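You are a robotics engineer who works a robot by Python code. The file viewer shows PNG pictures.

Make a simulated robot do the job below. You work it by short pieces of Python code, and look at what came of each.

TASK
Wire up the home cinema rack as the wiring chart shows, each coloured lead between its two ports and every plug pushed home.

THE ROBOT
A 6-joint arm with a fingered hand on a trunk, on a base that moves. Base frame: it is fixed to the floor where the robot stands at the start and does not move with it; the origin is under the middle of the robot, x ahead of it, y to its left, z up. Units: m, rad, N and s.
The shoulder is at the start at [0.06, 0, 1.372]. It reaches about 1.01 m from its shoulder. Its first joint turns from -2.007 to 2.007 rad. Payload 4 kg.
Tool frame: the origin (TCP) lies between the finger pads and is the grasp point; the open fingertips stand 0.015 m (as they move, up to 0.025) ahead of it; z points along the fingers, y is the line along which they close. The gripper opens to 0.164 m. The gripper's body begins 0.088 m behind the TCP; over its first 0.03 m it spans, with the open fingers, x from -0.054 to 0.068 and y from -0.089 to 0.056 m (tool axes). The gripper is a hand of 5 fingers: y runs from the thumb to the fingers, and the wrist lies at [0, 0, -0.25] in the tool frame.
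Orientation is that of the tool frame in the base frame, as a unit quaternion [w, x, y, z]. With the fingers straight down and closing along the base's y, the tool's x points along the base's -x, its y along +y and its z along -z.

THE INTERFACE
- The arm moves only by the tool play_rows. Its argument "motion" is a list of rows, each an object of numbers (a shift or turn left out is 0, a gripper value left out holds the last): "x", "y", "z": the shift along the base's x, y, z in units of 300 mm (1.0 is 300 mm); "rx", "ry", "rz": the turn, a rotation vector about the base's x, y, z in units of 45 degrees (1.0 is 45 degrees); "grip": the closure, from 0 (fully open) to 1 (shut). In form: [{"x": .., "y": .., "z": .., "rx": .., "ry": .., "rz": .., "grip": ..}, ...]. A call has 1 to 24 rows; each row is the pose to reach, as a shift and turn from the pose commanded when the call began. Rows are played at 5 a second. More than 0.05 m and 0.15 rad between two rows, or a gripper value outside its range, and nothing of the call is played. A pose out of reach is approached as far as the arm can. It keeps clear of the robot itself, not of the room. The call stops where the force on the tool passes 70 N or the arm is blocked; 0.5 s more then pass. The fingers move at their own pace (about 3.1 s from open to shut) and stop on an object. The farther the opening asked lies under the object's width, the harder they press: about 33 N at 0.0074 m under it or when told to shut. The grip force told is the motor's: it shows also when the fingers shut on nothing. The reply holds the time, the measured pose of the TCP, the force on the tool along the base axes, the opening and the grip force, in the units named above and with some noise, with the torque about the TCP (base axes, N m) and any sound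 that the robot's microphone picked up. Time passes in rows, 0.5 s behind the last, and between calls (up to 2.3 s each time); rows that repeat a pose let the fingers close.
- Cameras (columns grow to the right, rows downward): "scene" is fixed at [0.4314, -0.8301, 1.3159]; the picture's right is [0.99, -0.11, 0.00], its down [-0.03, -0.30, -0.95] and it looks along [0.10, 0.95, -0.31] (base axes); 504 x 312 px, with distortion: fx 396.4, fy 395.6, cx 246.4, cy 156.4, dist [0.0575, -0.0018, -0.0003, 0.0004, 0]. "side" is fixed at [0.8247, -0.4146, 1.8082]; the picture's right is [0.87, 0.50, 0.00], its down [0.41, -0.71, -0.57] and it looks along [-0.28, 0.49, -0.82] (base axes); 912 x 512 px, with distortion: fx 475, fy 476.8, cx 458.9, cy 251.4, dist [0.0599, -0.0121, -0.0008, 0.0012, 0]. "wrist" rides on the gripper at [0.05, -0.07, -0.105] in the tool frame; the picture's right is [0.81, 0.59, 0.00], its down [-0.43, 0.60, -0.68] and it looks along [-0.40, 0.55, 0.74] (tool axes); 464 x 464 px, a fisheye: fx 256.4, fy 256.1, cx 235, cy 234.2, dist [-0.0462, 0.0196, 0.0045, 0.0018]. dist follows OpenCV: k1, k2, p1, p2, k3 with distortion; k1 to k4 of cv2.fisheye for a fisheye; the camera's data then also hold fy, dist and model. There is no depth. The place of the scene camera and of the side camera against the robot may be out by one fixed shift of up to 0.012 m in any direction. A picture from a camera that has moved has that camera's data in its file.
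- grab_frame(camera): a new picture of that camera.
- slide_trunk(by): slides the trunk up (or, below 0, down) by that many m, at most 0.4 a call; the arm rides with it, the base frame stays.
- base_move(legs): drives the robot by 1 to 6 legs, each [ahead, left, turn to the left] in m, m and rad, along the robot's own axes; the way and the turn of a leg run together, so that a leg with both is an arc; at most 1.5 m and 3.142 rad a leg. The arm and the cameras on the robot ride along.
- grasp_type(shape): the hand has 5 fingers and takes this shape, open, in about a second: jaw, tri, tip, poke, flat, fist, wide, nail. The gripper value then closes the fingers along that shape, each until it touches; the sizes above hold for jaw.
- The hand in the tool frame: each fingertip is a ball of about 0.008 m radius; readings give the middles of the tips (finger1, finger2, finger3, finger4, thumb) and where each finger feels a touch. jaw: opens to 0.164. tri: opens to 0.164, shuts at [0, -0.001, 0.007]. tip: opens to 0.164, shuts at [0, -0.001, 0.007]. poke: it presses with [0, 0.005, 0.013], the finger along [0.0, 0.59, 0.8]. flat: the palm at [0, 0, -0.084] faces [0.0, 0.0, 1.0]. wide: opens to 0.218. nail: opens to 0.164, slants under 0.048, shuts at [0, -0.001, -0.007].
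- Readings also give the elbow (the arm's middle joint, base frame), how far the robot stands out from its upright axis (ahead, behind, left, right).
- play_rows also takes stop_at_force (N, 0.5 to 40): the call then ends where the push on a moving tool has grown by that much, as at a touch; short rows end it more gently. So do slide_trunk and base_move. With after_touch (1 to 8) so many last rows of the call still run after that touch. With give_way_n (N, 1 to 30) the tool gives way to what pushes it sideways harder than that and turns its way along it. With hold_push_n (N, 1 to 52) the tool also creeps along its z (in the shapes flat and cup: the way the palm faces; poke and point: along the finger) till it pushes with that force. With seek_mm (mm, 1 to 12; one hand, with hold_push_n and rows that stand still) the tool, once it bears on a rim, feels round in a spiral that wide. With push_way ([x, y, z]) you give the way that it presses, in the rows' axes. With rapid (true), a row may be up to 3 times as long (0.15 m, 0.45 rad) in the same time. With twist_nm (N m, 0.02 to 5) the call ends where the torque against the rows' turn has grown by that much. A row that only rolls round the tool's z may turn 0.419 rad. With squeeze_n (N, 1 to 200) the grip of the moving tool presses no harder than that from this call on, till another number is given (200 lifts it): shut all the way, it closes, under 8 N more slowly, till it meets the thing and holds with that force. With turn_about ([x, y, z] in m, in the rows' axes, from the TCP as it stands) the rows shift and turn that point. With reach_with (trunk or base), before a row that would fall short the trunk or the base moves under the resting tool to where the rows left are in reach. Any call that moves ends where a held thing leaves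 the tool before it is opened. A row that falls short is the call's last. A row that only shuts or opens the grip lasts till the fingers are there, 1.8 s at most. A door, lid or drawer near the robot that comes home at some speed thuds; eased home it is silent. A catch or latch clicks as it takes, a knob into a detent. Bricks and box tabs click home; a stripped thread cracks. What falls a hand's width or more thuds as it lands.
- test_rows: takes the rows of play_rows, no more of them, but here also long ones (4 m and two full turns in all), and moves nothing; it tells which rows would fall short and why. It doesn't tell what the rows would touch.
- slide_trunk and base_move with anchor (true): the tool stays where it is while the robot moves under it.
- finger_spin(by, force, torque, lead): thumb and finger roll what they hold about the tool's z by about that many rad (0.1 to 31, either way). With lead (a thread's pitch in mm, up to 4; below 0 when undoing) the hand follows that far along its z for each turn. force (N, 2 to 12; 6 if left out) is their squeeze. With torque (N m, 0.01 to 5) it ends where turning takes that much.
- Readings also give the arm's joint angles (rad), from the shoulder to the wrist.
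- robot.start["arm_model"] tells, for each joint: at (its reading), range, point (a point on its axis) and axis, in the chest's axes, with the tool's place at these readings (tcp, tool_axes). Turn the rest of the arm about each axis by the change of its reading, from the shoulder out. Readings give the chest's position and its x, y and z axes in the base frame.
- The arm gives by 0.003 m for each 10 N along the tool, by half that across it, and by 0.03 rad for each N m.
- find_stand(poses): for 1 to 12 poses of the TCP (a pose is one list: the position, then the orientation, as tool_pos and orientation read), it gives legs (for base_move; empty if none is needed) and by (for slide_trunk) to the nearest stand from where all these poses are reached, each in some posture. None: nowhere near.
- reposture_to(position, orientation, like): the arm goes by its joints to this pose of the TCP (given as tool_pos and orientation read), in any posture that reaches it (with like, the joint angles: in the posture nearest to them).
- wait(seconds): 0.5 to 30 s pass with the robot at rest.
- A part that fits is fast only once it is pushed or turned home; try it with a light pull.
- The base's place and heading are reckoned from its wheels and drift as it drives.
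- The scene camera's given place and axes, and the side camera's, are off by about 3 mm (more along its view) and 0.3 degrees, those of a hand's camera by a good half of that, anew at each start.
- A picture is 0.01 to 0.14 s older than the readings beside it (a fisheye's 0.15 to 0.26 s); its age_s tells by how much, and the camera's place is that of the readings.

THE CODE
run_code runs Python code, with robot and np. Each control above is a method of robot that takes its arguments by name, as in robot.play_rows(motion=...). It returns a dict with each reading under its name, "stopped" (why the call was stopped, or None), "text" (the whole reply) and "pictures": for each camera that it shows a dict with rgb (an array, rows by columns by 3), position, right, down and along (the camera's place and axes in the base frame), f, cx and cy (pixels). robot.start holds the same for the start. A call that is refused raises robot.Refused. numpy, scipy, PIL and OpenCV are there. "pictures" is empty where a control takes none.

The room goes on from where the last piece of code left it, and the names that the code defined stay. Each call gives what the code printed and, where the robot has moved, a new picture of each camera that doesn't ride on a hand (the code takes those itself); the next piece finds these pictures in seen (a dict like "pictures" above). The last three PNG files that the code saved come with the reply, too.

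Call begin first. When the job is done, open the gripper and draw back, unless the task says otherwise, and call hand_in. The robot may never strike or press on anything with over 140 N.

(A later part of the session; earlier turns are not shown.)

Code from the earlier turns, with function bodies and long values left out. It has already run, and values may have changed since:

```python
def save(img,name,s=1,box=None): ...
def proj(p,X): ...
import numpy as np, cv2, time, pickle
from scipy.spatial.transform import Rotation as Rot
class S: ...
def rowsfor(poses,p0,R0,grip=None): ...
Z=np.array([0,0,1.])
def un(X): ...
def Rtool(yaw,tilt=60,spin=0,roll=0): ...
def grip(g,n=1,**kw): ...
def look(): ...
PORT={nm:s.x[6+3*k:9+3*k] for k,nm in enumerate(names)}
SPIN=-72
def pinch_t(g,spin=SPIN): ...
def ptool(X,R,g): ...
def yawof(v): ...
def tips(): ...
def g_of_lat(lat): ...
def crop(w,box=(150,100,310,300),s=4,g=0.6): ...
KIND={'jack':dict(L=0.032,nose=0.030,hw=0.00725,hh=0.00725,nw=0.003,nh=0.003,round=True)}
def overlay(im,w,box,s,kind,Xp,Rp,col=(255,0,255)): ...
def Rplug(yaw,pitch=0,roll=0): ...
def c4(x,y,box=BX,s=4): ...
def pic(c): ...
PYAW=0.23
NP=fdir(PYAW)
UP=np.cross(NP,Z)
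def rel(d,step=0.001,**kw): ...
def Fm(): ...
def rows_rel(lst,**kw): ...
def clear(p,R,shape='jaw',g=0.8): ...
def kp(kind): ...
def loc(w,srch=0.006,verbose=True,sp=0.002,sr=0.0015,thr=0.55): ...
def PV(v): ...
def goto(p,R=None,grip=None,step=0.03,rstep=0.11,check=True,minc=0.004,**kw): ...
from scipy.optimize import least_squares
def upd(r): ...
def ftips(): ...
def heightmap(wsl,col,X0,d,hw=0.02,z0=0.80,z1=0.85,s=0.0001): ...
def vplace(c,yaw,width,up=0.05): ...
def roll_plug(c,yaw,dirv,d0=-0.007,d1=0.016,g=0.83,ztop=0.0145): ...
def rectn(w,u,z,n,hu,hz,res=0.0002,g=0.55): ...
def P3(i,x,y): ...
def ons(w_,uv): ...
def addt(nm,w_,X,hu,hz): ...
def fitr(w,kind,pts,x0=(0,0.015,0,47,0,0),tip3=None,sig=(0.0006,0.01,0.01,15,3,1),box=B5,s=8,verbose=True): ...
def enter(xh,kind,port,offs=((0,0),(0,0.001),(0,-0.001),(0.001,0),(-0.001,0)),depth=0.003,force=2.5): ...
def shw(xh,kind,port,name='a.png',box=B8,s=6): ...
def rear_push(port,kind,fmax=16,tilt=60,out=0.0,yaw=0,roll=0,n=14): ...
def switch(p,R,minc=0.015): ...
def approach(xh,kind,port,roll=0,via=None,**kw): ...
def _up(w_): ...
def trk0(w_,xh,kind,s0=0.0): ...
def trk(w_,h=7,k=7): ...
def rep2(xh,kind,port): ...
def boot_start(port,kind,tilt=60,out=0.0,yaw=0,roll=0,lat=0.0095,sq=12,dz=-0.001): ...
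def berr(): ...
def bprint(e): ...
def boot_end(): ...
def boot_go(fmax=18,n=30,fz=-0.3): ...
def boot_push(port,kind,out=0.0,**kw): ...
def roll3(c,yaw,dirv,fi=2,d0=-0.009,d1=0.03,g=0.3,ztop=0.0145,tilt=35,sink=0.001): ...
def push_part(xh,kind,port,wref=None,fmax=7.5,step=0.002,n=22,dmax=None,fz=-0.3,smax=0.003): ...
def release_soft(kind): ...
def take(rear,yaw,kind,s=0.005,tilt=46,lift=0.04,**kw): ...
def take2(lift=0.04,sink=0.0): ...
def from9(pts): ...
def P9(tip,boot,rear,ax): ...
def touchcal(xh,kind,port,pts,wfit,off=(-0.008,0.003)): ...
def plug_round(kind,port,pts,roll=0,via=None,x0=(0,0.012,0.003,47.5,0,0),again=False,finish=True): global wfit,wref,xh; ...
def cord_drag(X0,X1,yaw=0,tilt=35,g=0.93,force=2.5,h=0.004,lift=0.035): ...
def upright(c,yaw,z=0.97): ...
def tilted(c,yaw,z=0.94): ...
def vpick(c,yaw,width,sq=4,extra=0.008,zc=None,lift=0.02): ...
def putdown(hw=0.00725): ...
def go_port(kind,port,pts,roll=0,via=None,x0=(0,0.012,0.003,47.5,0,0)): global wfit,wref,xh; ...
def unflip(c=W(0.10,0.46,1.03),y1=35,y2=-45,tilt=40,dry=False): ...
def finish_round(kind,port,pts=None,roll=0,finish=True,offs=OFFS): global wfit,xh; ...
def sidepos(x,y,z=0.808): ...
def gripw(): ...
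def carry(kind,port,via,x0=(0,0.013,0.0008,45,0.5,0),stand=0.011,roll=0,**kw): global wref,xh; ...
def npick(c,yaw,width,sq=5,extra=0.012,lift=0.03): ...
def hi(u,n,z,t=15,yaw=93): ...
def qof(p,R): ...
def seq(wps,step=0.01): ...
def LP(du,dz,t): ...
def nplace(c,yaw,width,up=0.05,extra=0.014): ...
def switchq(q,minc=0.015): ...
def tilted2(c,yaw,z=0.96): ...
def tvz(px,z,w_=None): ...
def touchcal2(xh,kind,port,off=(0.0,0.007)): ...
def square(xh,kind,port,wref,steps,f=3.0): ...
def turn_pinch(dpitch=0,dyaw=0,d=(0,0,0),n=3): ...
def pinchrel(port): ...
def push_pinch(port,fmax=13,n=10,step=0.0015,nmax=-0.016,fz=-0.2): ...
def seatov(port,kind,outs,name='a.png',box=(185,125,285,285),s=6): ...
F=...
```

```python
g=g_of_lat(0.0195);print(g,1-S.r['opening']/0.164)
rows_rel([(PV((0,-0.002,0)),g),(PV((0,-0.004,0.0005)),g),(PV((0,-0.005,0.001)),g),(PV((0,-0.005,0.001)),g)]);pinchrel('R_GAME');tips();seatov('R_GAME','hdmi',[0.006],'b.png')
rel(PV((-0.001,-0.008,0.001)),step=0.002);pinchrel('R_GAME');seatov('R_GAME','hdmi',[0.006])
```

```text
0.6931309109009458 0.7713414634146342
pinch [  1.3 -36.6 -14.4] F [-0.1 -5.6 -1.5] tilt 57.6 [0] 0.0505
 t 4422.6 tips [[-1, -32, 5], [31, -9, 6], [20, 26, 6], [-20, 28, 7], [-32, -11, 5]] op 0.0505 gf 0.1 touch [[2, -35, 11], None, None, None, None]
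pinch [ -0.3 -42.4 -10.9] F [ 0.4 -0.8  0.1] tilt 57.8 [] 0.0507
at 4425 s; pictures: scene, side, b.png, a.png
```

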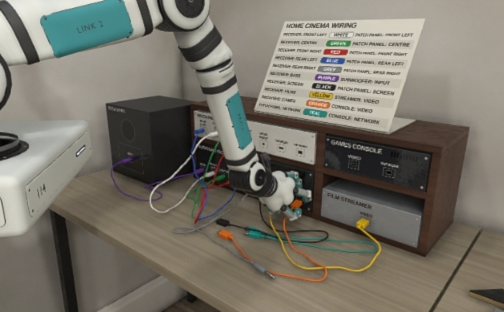

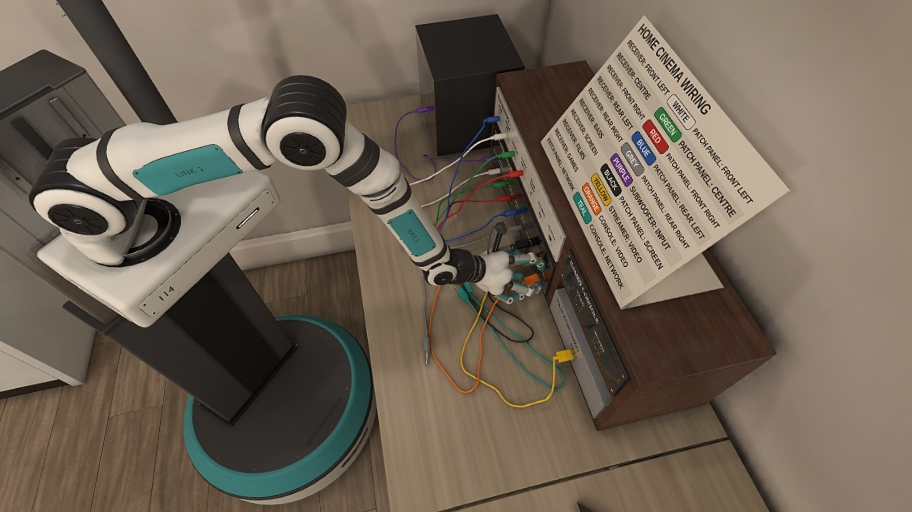

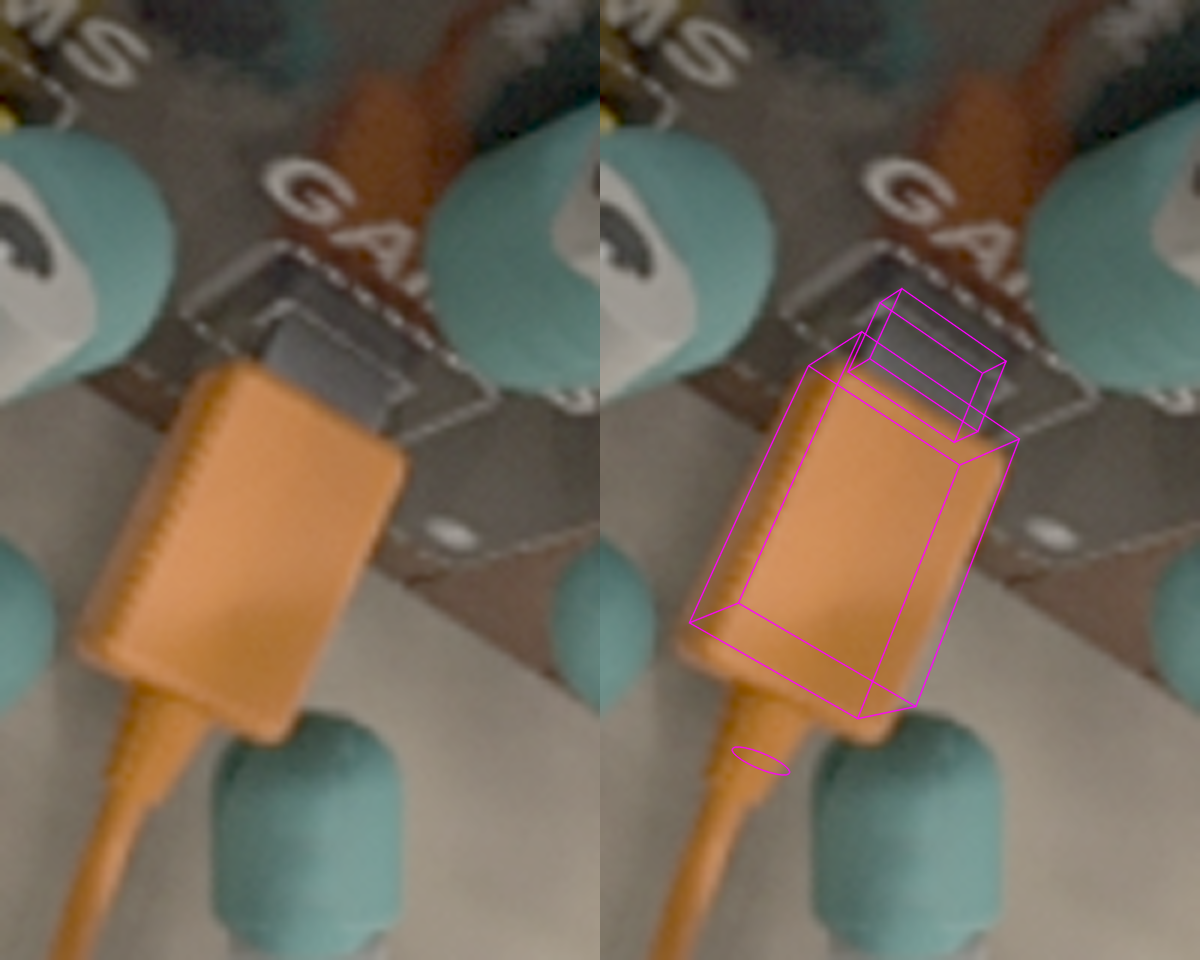

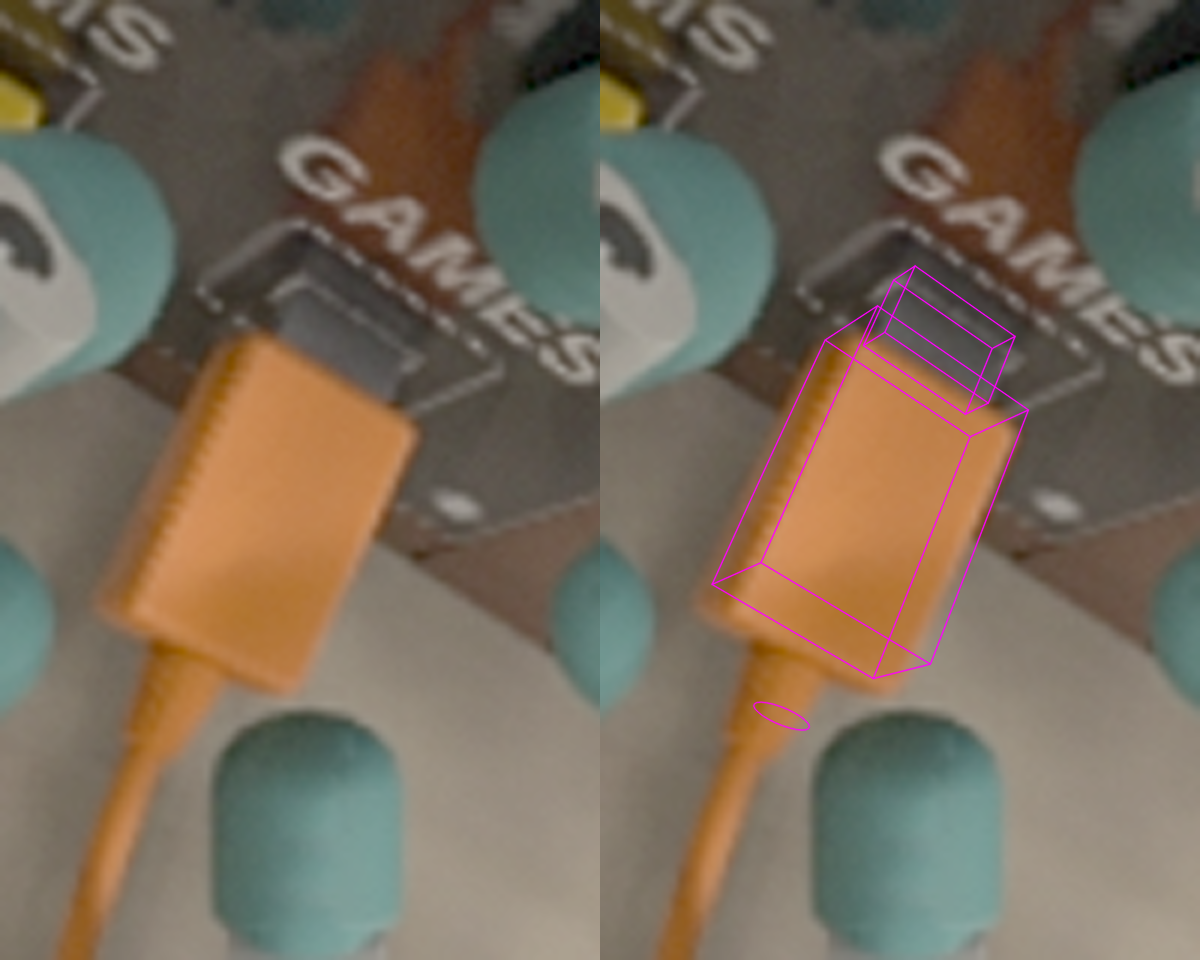

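```python
def fitseat(port,kind,pts,box=(185,125,285,285),s=6,d0=0.003,w_=None):
    w_=S.wl if w_ is None else w_;K=kp(kind);k=KIND[kind]
    def pose(x):
        R=Rplug(PYAW+x[1],x[2],x[3]);M=PORT[port]+UP*x[4]+Z*x[5];return M-R[:,1]*(k['L']+k['nose']-x[0]),R
    def res(x):
        X,R=pose(x);r=[]
        for nm,v in pts.items(): r+=list((proj(w_,X+R@np.array(K[nm]))-c4(v[0],v[1],box,s))/0.5)
        return np.r_[r,x[3]/2,x[4]/0.0004,x[5]/0.0004,x[2]/15]
    s_=least_squares(res,[d0,0,0,0,0,0],x_scale=[.001,1,1,1,.001,.001]);x=s_.x;sd=np.sqrt(np.diag(np.linalg.inv(s_.jac.T@s_.jac)))
    print('depth %.1f(%.1f) yaw %.1f pitch %.1f(%.1f) roll %.1f'%(x[0]*1000,sd[0]*1000,x[1],x[2],sd[2],x[3]),np.round(x[4:]*1000,1),np.round(s_.fun[:-4],1))
    X,R=pose(x);a=crop(w_,box,s,0.5);save(np.hstack([a,overlay(a,w_,box,s,kind,X,R)]),'a.png');return X,R
Xp,Rp=fitseat('R_GAME','hdmi',dict(bTL=(250,330),bTR=(420,430),rTL=(130,612),rTR=(298,692),rBL=(98,603),boot=(150,752)))
e=Xp-Rp[:,1]*0.0075-PORT['R_GAME'];print(np.round(np.array([e@UP,e@NP,e[2]])*1000,1))
```

```text
depth 1.1(0.3) yaw 3.0 pitch 11.2(1.5) roll -2.2 [-0.3  0.2] [ 2.   1.8 -1.9 -0.1 -0.7 -1.2  0.2  0.9 -1.   2.   1.5 -3.1]
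[  2.  -44.4  -8.6]
at 4425 s; pictures: a.png
```

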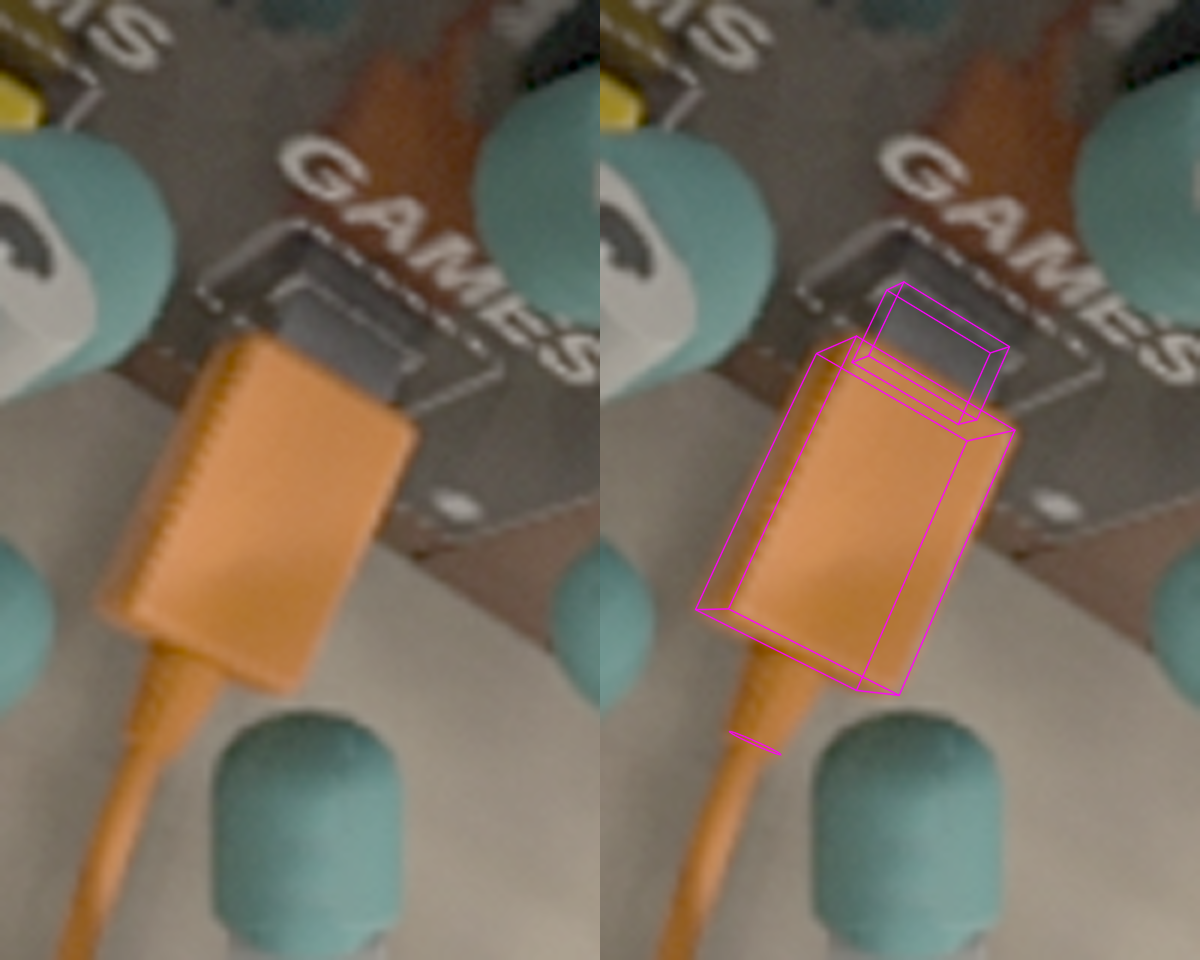

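```python
def pinch_to(port,tgt,n=3,tol=0.0005):
    for i in range(n):
        e=pinchrel(port)-PV(tgt)
        if np.linalg.norm(e)<tol*1.5: break
        rows_rel([(-e*0.5,None),(-e,None),(-e,None)])
def close_lat(l0,l1,n=3,sq=6):
    gp=g_of_lat(l0)
    for g in np.linspace(gp,g_of_lat(l1),n+1)[1:]:
        d=-S.R@(pinch_t(g)-pinch_t(gp));gp=g;rows_rel([(d*0.5,g),(d,g),(d,g)],squeeze_n=sq)
pinch_to('R_GAME',(0.002,-0.0485,-0.0095))
close_lat(0.0195,0.0140);pinch_to('R_GAME',(0.002,-0.0475,-0.0095),n=2);pinchrel('R_GAME');tips()
save(crop(S.w,(175,135,295,295),6,0.5),'a.png')
```

```text
pinch [ -0.3 -42.5 -11.3] F [ 0.  -0.5 -0.5] tilt 57.7 [] 0.0507
pinch [  2.9 -48.5  -9.4] F [-0.  -0.2 -0.1] tilt 57.7 [] 0.0507
pinch [  1.4 -48.7  -9.7] F [-0.2  0.3  0.3] tilt 57.7 [] 0.0507
pinch [  3.  -47.9  -9.7] F [-0.2 -0.  -0.2] tilt 57.5 [] 0.0326
pinch [  0.4 -47.   -9.7] F [ 0.4 -0.1  0.3] tilt 57.7 [] 0.0326
pinch [  2.4 -47.5  -9.7] F [-0.2  0.1  0.1] tilt 57.7 [] 0.0326
 t 4433.5 tips [[0, -24, 5], [22, -8, 6], [13, 19, 6], [-13, 19, 6], [-23, -8, 5]] op 0.0326 gf 0.1 touch None
at 4434 s; pictures: scene, side, a.png
```

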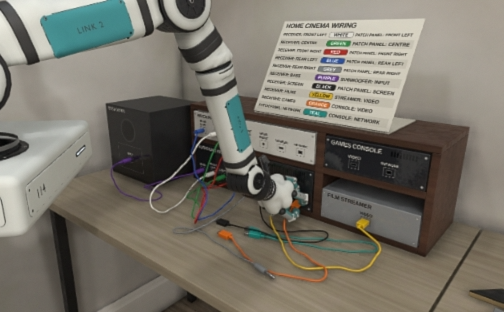

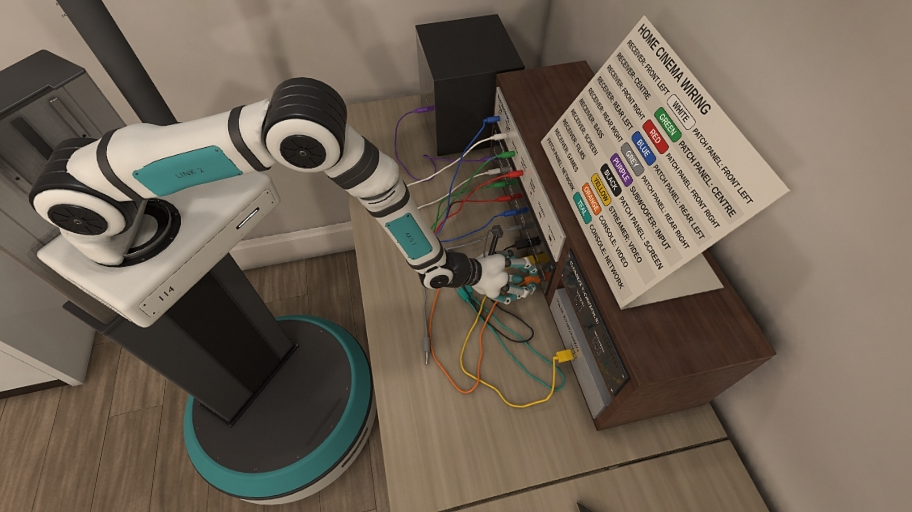

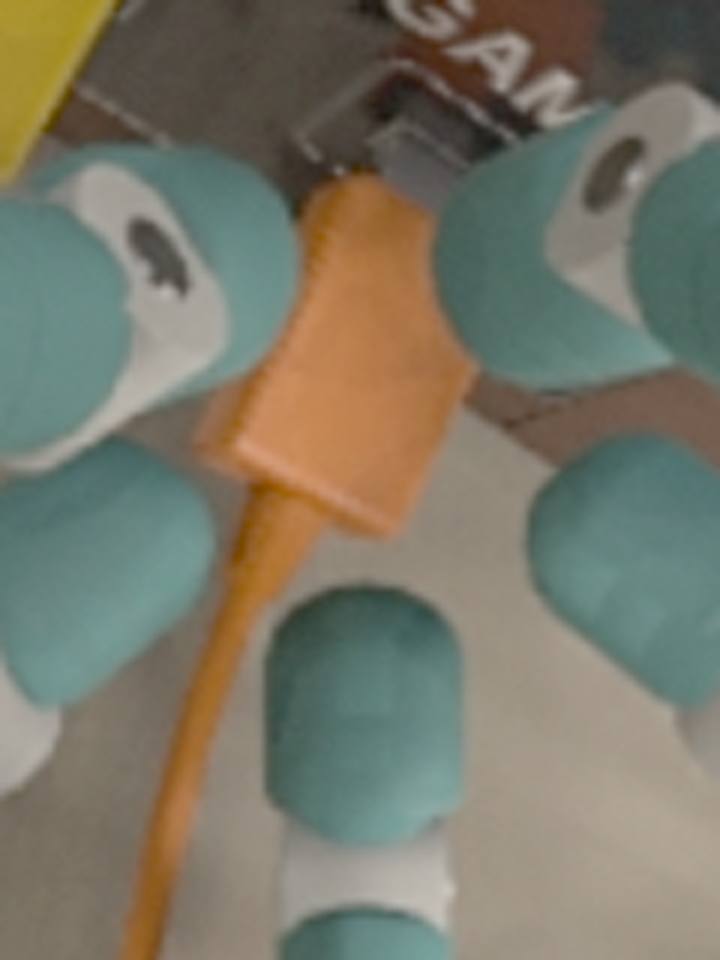

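```python
close_lat(0.0140,0.0105,n=1,sq=5);pinchrel('R_GAME');tips();ims=[S.w]
rel(NP*0.005,step=0.0006,stop_at_force=1.2);pinchrel('R_GAME');ims.append(S.w)
grip(1.0,4,squeeze_n=6);pinchrel('R_GAME');tips();ims.append(S.w)
save(np.hstack([crop(x_,(185,135,285,285),5,0.5) for x_ in ims]),'a.png')
```

```text
pinch [  2.8 -47.4  -9.6] F [-0.1  0.   0. ] tilt 57.7 [] 0.02
 t 4435.2 tips [[1, -17, 6], [17, -5, 6], [11, 15, 7], [-11, 14, 6], [-17, -7, 7]] op 0.02 gf 0.0 touch None
pinch [  3.3 -42.2  -9.2] F [ 0.2 -0.2 -0.2] tilt 57.6 [] 0.0197
pinch [  2.1 -35.8  -5.2] F [-0.2 -0.1  0.1] tilt 57.7 [] 0.0
 t 4440.2 tips [[0, -9, 11], [9, -3, 11], [5, 7, 11], [-6, 8, 10], [-8, -3, 9]] op 0.0 gf 5.9 touch None
at 4441 s; pictures: scene, side, a.png
```

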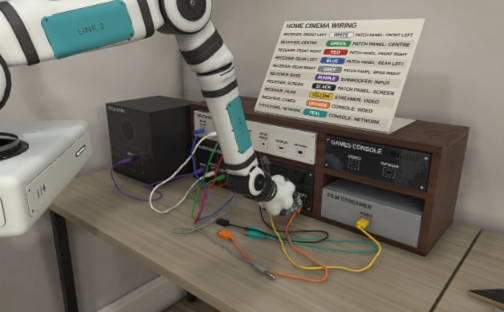

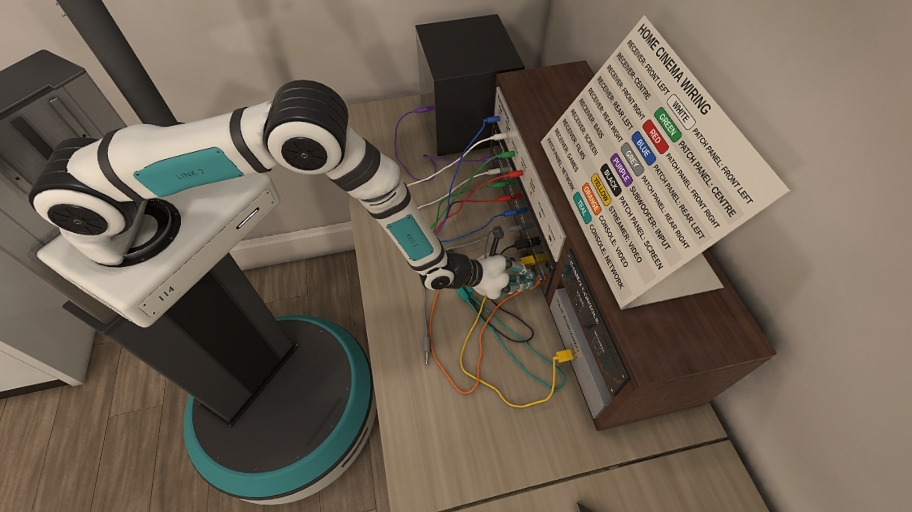

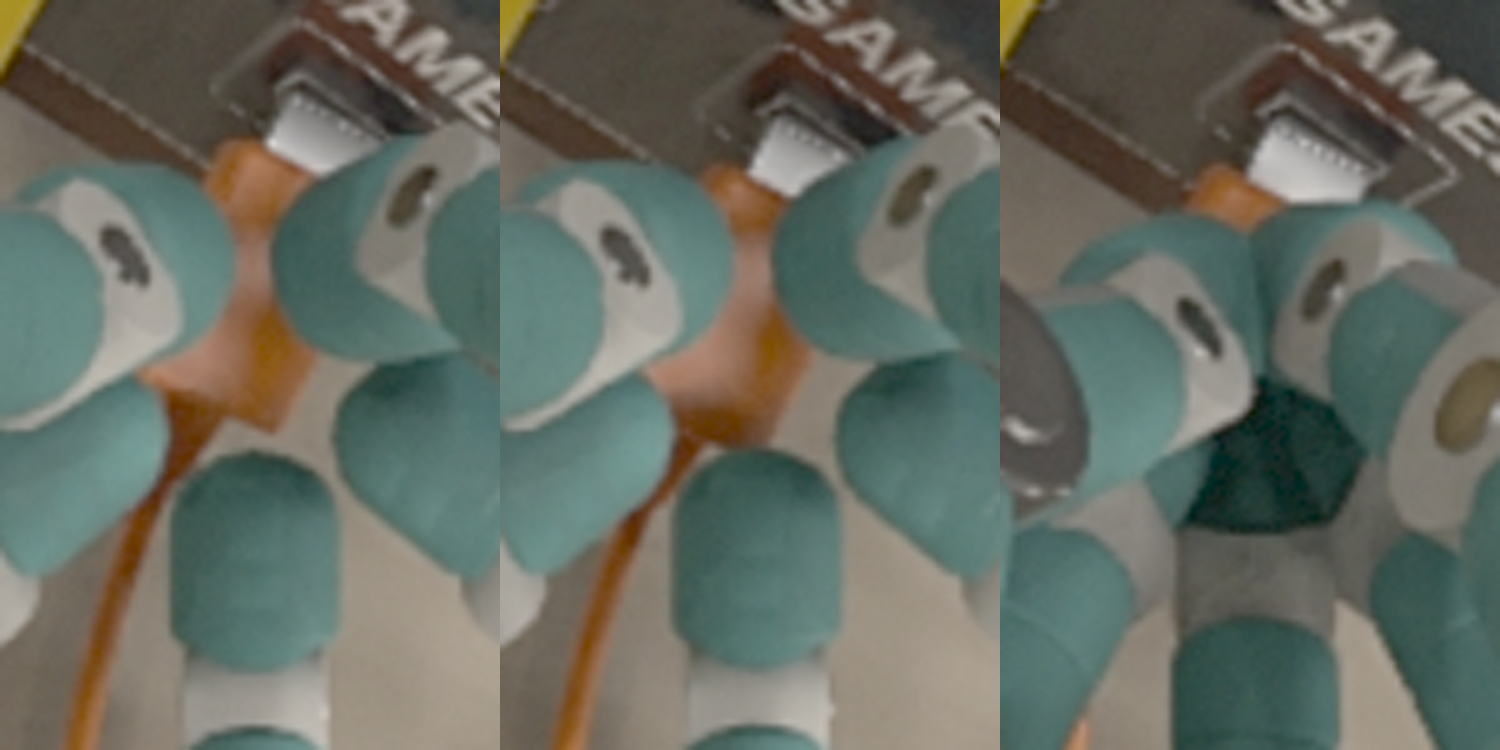

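```python
rows_rel([(PV((0,0,0.004)),None),(PV((0,-0.002,0.010)),None),(PV((0,-0.006,0.016)),None),(PV((0,-0.012,0.020)),None)]);g=g_of_lat(0.022);grip(g,3,squeeze_n=6);grip(g,2)
pinchrel('R_GAME');save(crop(S.wl,(185,125,285,285),6,0.5),'a.png')
b=pic('scene');save(b['rgb'],'c.png',10,(255,170,335,250))
```

```text
pinch [  1.8 -63.8  -2.4] F [-0.1 -0.1 -0.1] tilt 57.6 [] 0.0582
at 4447 s; pictures: scene, side, a.png, c.png
```

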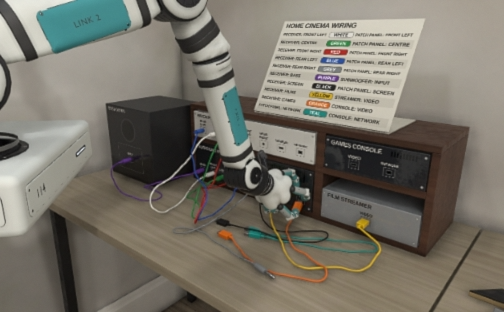

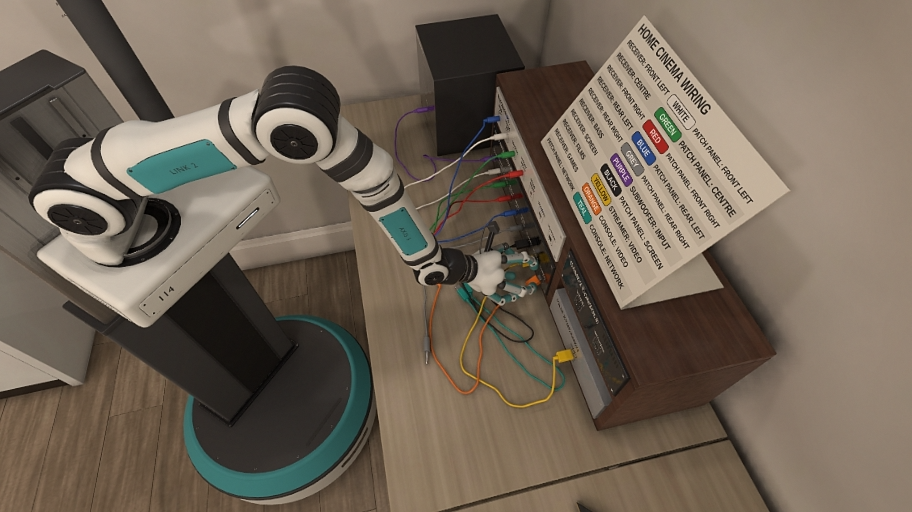

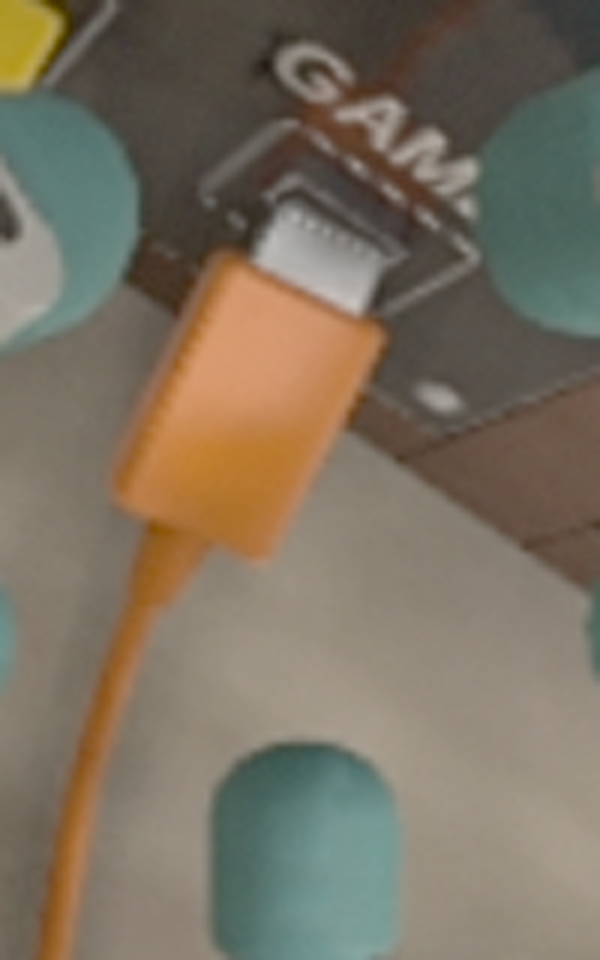

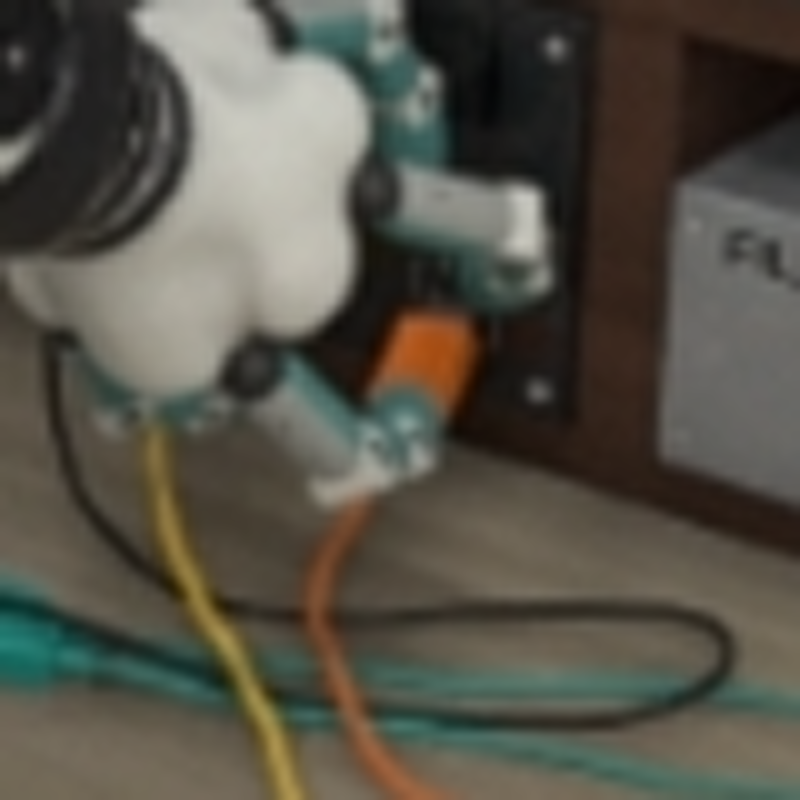

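```python
wA=S.wl;pA,RA=S.p.copy(),S.R.copy()
g=0.3;goto(S.p+PV((0,-0.03,0.03)),step=0.01);grip(g,2);grip(g,1)
goto(PORT['R_GAME']+PV((0.045,-0.075,0.045)),Rtool(35,55,SPIN),step=0.012,rstep=0.08)
wB=loc(look());c=np.round(proj(wB,PORT['R_GAME']+PV((0,-0.018,-0.012)))).astype(int);boxB=(c[0]-50,c[1]-50,c[0]+50,c[1]+50);print(boxB,un(wB['position']-wA['position']))
save(crop(wB,boxB,9,0.5),'a.png')
```

```text
loc n=3 d(unz)mm [-0.6  0.3  0.1] sd [0.4 0.6 0.6] rot [ 0.    0.01 -0.01] med px 0.13
(np.int64(176), np.int64(102), np.int64(276), np.int64(202)) [ 0.079  -0.0342  0.0217]
at 4453 s; pictures: scene, side, a.png
```

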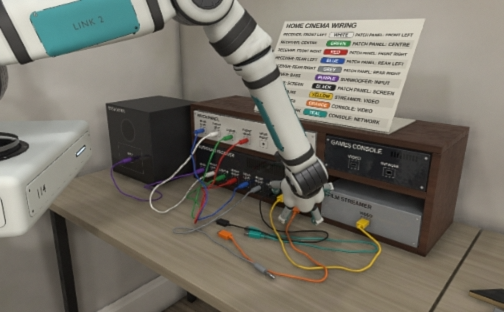

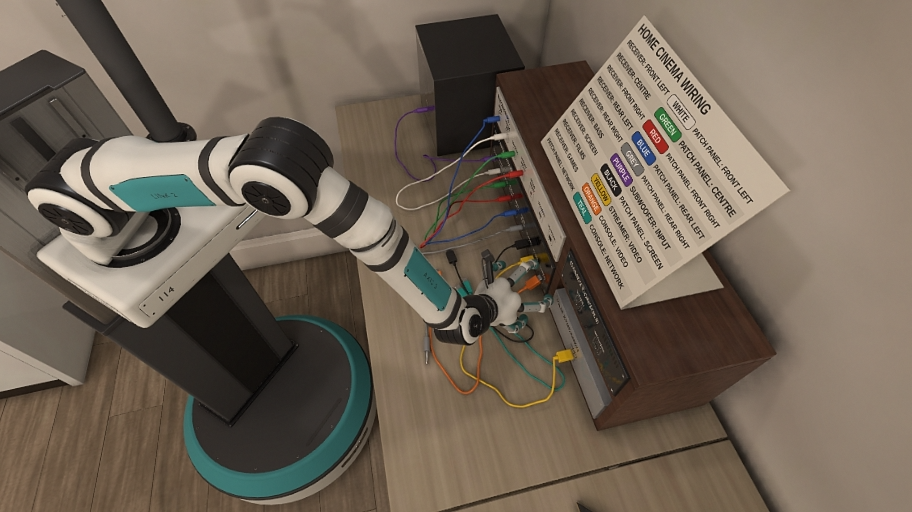

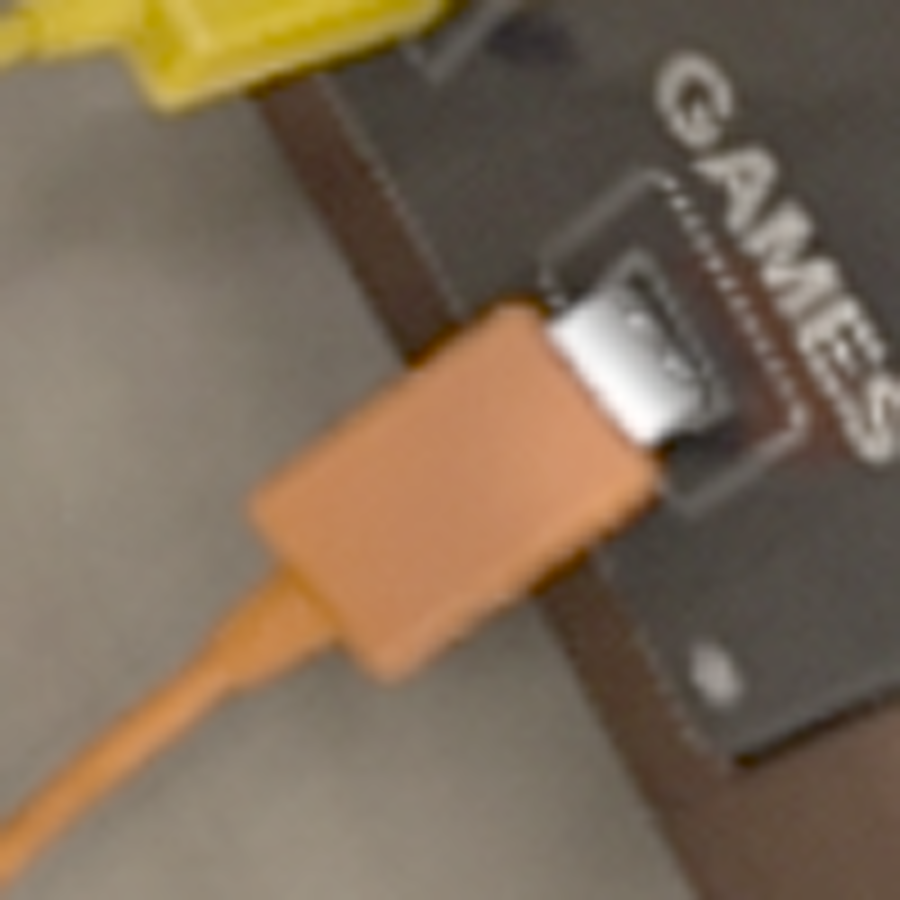

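```python
boxA=(185,125,285,285)
pa=dict(bTL=(222,249),bTR=(389,331),rTL=(121,506),rTR=(268,565),boot=(143,603),nTL=(283,200),nTR=(390,255))
pb=dict(bTL=(520,292),bTR=(668,472),rTL=(243,505),rTR=(388,688),boot=(218,672),nTL=(615,287),nTR=(712,402))
def tri2(wa,ua,wb,ub):
    f=lambda X:np.r_[proj(wa,X)-ua,proj(wb,X)-ub]
    s_=least_squares(f,PORT['R_GAME']-NP*0.02,x_scale=0.001);return s_.x,np.abs(s_.fun).max()
T={}
for k in pa:
    X,r=tri2(wA,c4(*pa[k],boxA,6),wB,c4(*pb[k],boxB,9));T[k]=X;e=X-PORT['R_GAME'];print(k,np.round(np.array([e@UP,e@NP,e[2]])*1000,1),round(r,2))
ax=(T['bTL']+T['bTR']-T['rTL']-T['rTR'])/2;print('len',np.linalg.norm(ax),'pitch',np.degrees(np.arcsin(ax[2]/np.linalg.norm(ax))),'yaw',yawof(ax),'w',np.linalg.norm(T['bTL']-T['bTR']),np.linalg.norm(T['rTL']-T['rTR']))
```

```text
bTL [-10.   -9.8  -2.8] 0.22
bTR [11.4 -8.3  0.9] 0.46
rTL [ -3.8 -37.9 -16.4] 0.14
rTR [ 16.8 -33.2 -18.4] 0.43
boot [  7.5 -41.9 -28.7] 0.08
nTL [-6.8 -1.1 -0.5] 0.17
nTR [ 7.2 -0.3  2.1] 0.13
len 0.03168253112093629 pitch 31.21079593237975 yaw 12.490655881376819 w 0.021817498901699504 0.02116906691243264
at 4453 s; pictures: none, as the robot has not moved
```

```python
axu=ax/np.linalg.norm(ax);rt=np.cross(axu,Z);rt/=np.linalg.norm(rt);upv=np.cross(rt,axu)
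G=(T['rTL']+T['rTR'])/2-upv*0.0055+axu*0.0025;e=G-PORT['R_GAME'];tg=np.array([e@UP,e@NP,e[2]]);print(tg)
g=g_of_lat(0.0215);R=Rtool(10,68,SPIN);print(clear(ptool(G,R,g),R,g=g))
goto(ptool(G+PV((0.004,-0.03,0.03)),R,g),R,step=0.012,rstep=0.08);grip(g,2,squeeze_n=3);grip(g,2)
goto(ptool(G+PV((0.002,-0.012,0.008)),R,g),R,step=0.005)
pinch_to('R_GAME',tg+np.array([0.001,-0.006,0.001]),n=2);pinchrel('R_GAME');tips()
a=crop(S.wl,(175,125,295,295),5,0.5);save(a,'a.png')
```

```text
[ 0.0054 -0.0307 -0.0208]
{'rack': np.float64(-0.003), 'sub': np.float64(0.415), 'table': np.float64(0.0109), 'wall': np.float64(0.732)}
pinch [  9.9 -42.1 -13. ] F [-0.4 -0.   0.2] tilt 68.1 [] 0.0571
pinch [  5.6 -36.7 -19.4] F [ 0.2 -0.1 -0.1] tilt 68.1 [] 0.0571
pinch [  6.1 -36.3 -20.1] F [ 0.  -0.3  0.2] tilt 68.0 [] 0.0571
 t 4461.2 tips [[1, -35, 6], [35, -11, 6], [22, 30, 7], [-21, 30, 6], [-34, -11, 7]] op 0.0571 gf 0.0 touch None
at 4461 s; pictures: scene, side, a.png
```

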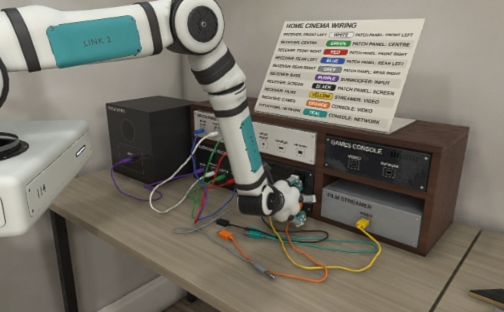

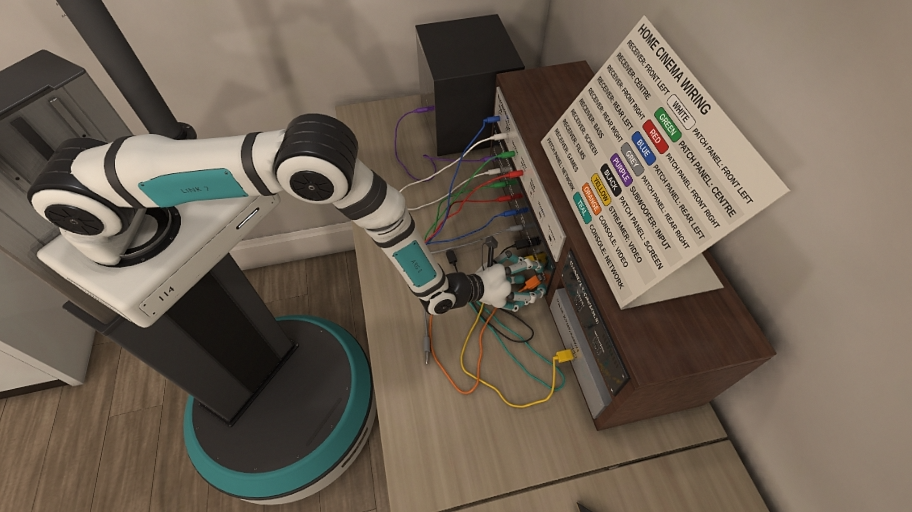

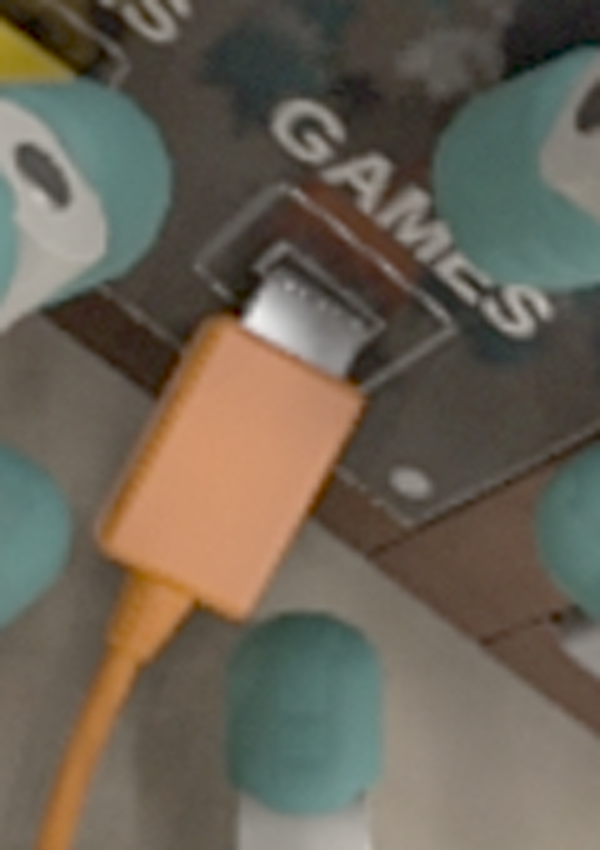

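```python
close_lat(0.0215,0.0195,n=1,sq=3)
pinch_to('R_GAME',tg+np.array([0,-0.0005,-0.001]),n=3);ims=[S.w];tips()
close_lat(0.0195,0.0170,n=1,sq=3);pinchrel('R_GAME');tips();ims.append(S.w)
rows_rel([(PV((0,-0.001,-0.002)),0.88)]*5,squeeze_n=3);pinchrel('R_GAME');tips();ims.append(S.w)
save(np.hstack([crop(x_,(185,135,285,285),5,0.5) for x_ in ims]),'a.png')
```

```text
pinch [  4.7 -36.4 -22.2] F [-0.1 -0.  -0. ] tilt 68.1 [] 0.0503
pinch [  6.2 -30.9 -21.2] F [-0.  -0.1  0.1] tilt 68.2 [] 0.0503
pinch [  6.7 -31.8 -21.6] F [ 0.1 -0.2  0.2] tilt 68.1 [] 0.0503
 t 4466.4 tips [[0, -33, 7], [31, -10, 6], [19, 26, 6], [-20, 29, 7], [-32, -10, 7]] op 0.0503 gf 0.0 touch None
pinch [  3.7 -29.6 -20.3] F [ 0.2  0.1 -0.5] tilt 68.0 [2, 3] 0.0422
 t 4468.7 tips [[1, -30, 6], [27, -8, 6], [18, 23, 7], [-17, 23, 7], [-28, -8, 6]] op 0.0422 gf 0.0 touch [None, None, [11, 24, 8], [-11, 24, 6], None]
pinch [  3.7 -30.2 -18.2] F [-0.1 -0.3 -0.2] tilt 68.0 [2, 3] 0.0267
 t 4470.7 tips [[0, -15, 4], [15, -4, 5], [17, 19, 6], [-17, 19, 6], [-16, -5, 5]] op 0.0267 gf 2.8 touch [None, None, [10, 19, 6], [-10, 18, 5], None]
at 4471 s; pictures: scene, side, a.png
```

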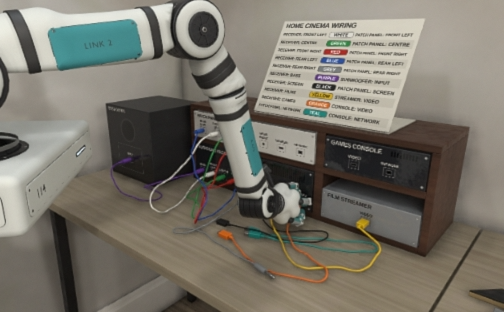

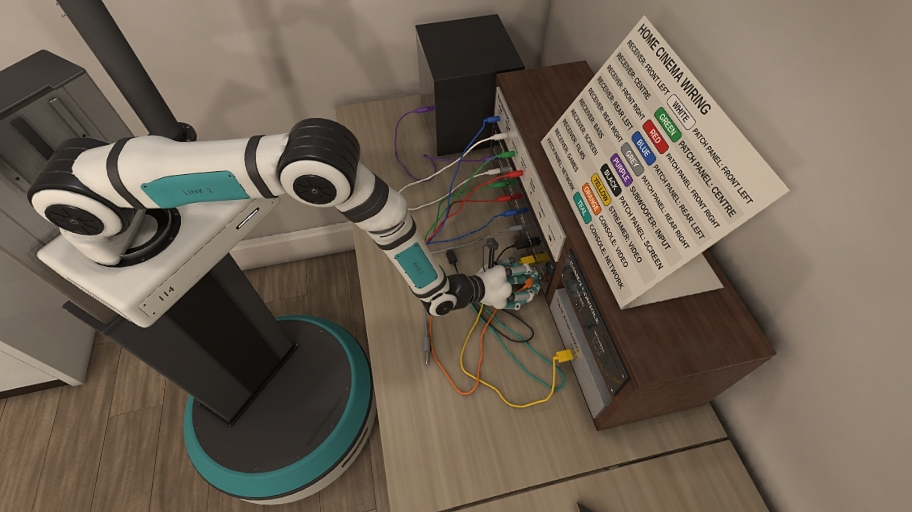

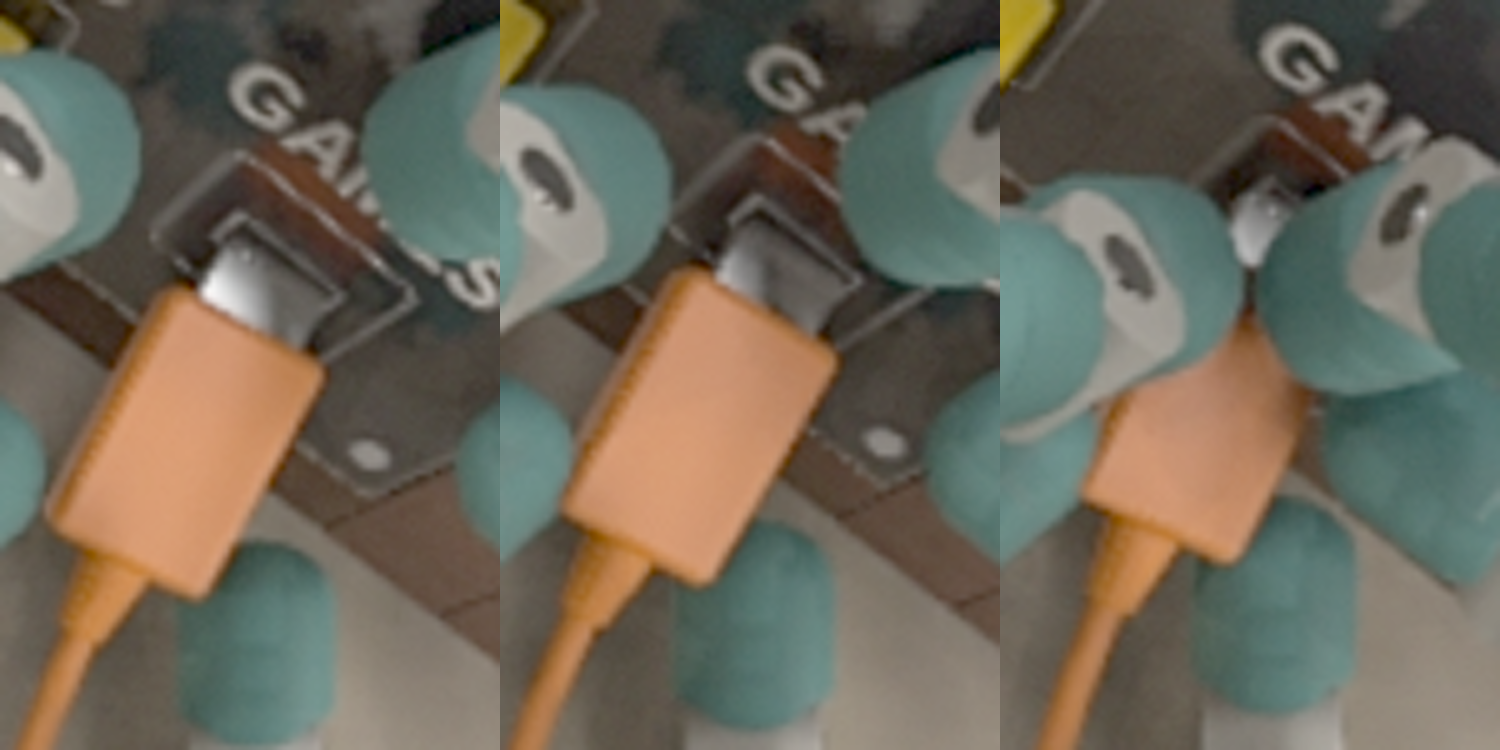

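```python
def turn_at(T,dpitch=0,dyaw=0,d=(0,0,0),n=3,**kw):
    poses=[]
    for i in range(1,n+1):
        Q=Rot.from_rotvec(np.radians(Z*dyaw+UP*dpitch)*i/n).as_matrix();poses.append((T+Q@(S.p-T)+PV(d)*i/n,Q@S.R))
    return upd(robot.play_rows(motion=rowsfor(poses+[poses[-1]],S.p,S.R),**kw))
ims=[S.w]
rows_rel([(PV((0,0.0005,-0.003)),0.95)]*4,squeeze_n=6);pinchrel('R_GAME');tips();ims.append(S.w)
for i in range(4):
    F=Fm();Tn=PORT['R_GAME']+S.p-S.wl['tp']
    turn_at(Tn,-3,-2.5,d=(np.clip(F[0]*0.0004,-.0005,.0005),float(np.clip((2+F[1])*0.0005,-0.001,0.001)),-0.0003));pinchrel('R_GAME')
ims.append(S.w);tips()
save(np.hstack([crop(x_,(185,135,285,285),5,0.5) for x_ in ims]),'a.png')
```

```text
pinch [  3.9 -29.9 -17.7] F [ 1.  -2.5 -1. ] tilt 68.0 [1, 2, 3] 0.0239
 t 4474.6 tips [[0, -10, 3], [12, -3, 4], [16, 16, 5], [-17, 16, 6], [-12, -4, 4]] op 0.0239 gf 5.9 touch [None, [7, -3, 8], [11, 17, 5], [-11, 17, 5], None]
pinch [  3.5 -30.6 -16.7] F [ 0.2 -2.7 -0.5] tilt 65.1 [1, 2, 3] 0.0235
pinch [  1.4 -32.4 -14.9] F [ 0.7 -1.9 -0.4] tilt 62.3 [1, 2, 3] 0.0236
pinch [  0.6 -33.7 -13.3] F [ 0.1 -1.3 -0.7] tilt 59.4 [1, 2, 3] 0.0236
pinch [ -0.3 -34.3 -12.9] F [ 0.5 -2.8 -0.2] tilt 56.2 [1, 2, 3] 0.0236
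 t 4482.4 tips [[0, -11, 4], [12, -3, 2], [16, 16, 5], [-17, 16, 6], [-12, -4, 4]] op 0.0236 gf 6.2 touch [None, [7, -3, 7], [11, 16, 5], [-10, 17, 5], None]
at 4482 s; pictures: scene, side, a.png
```

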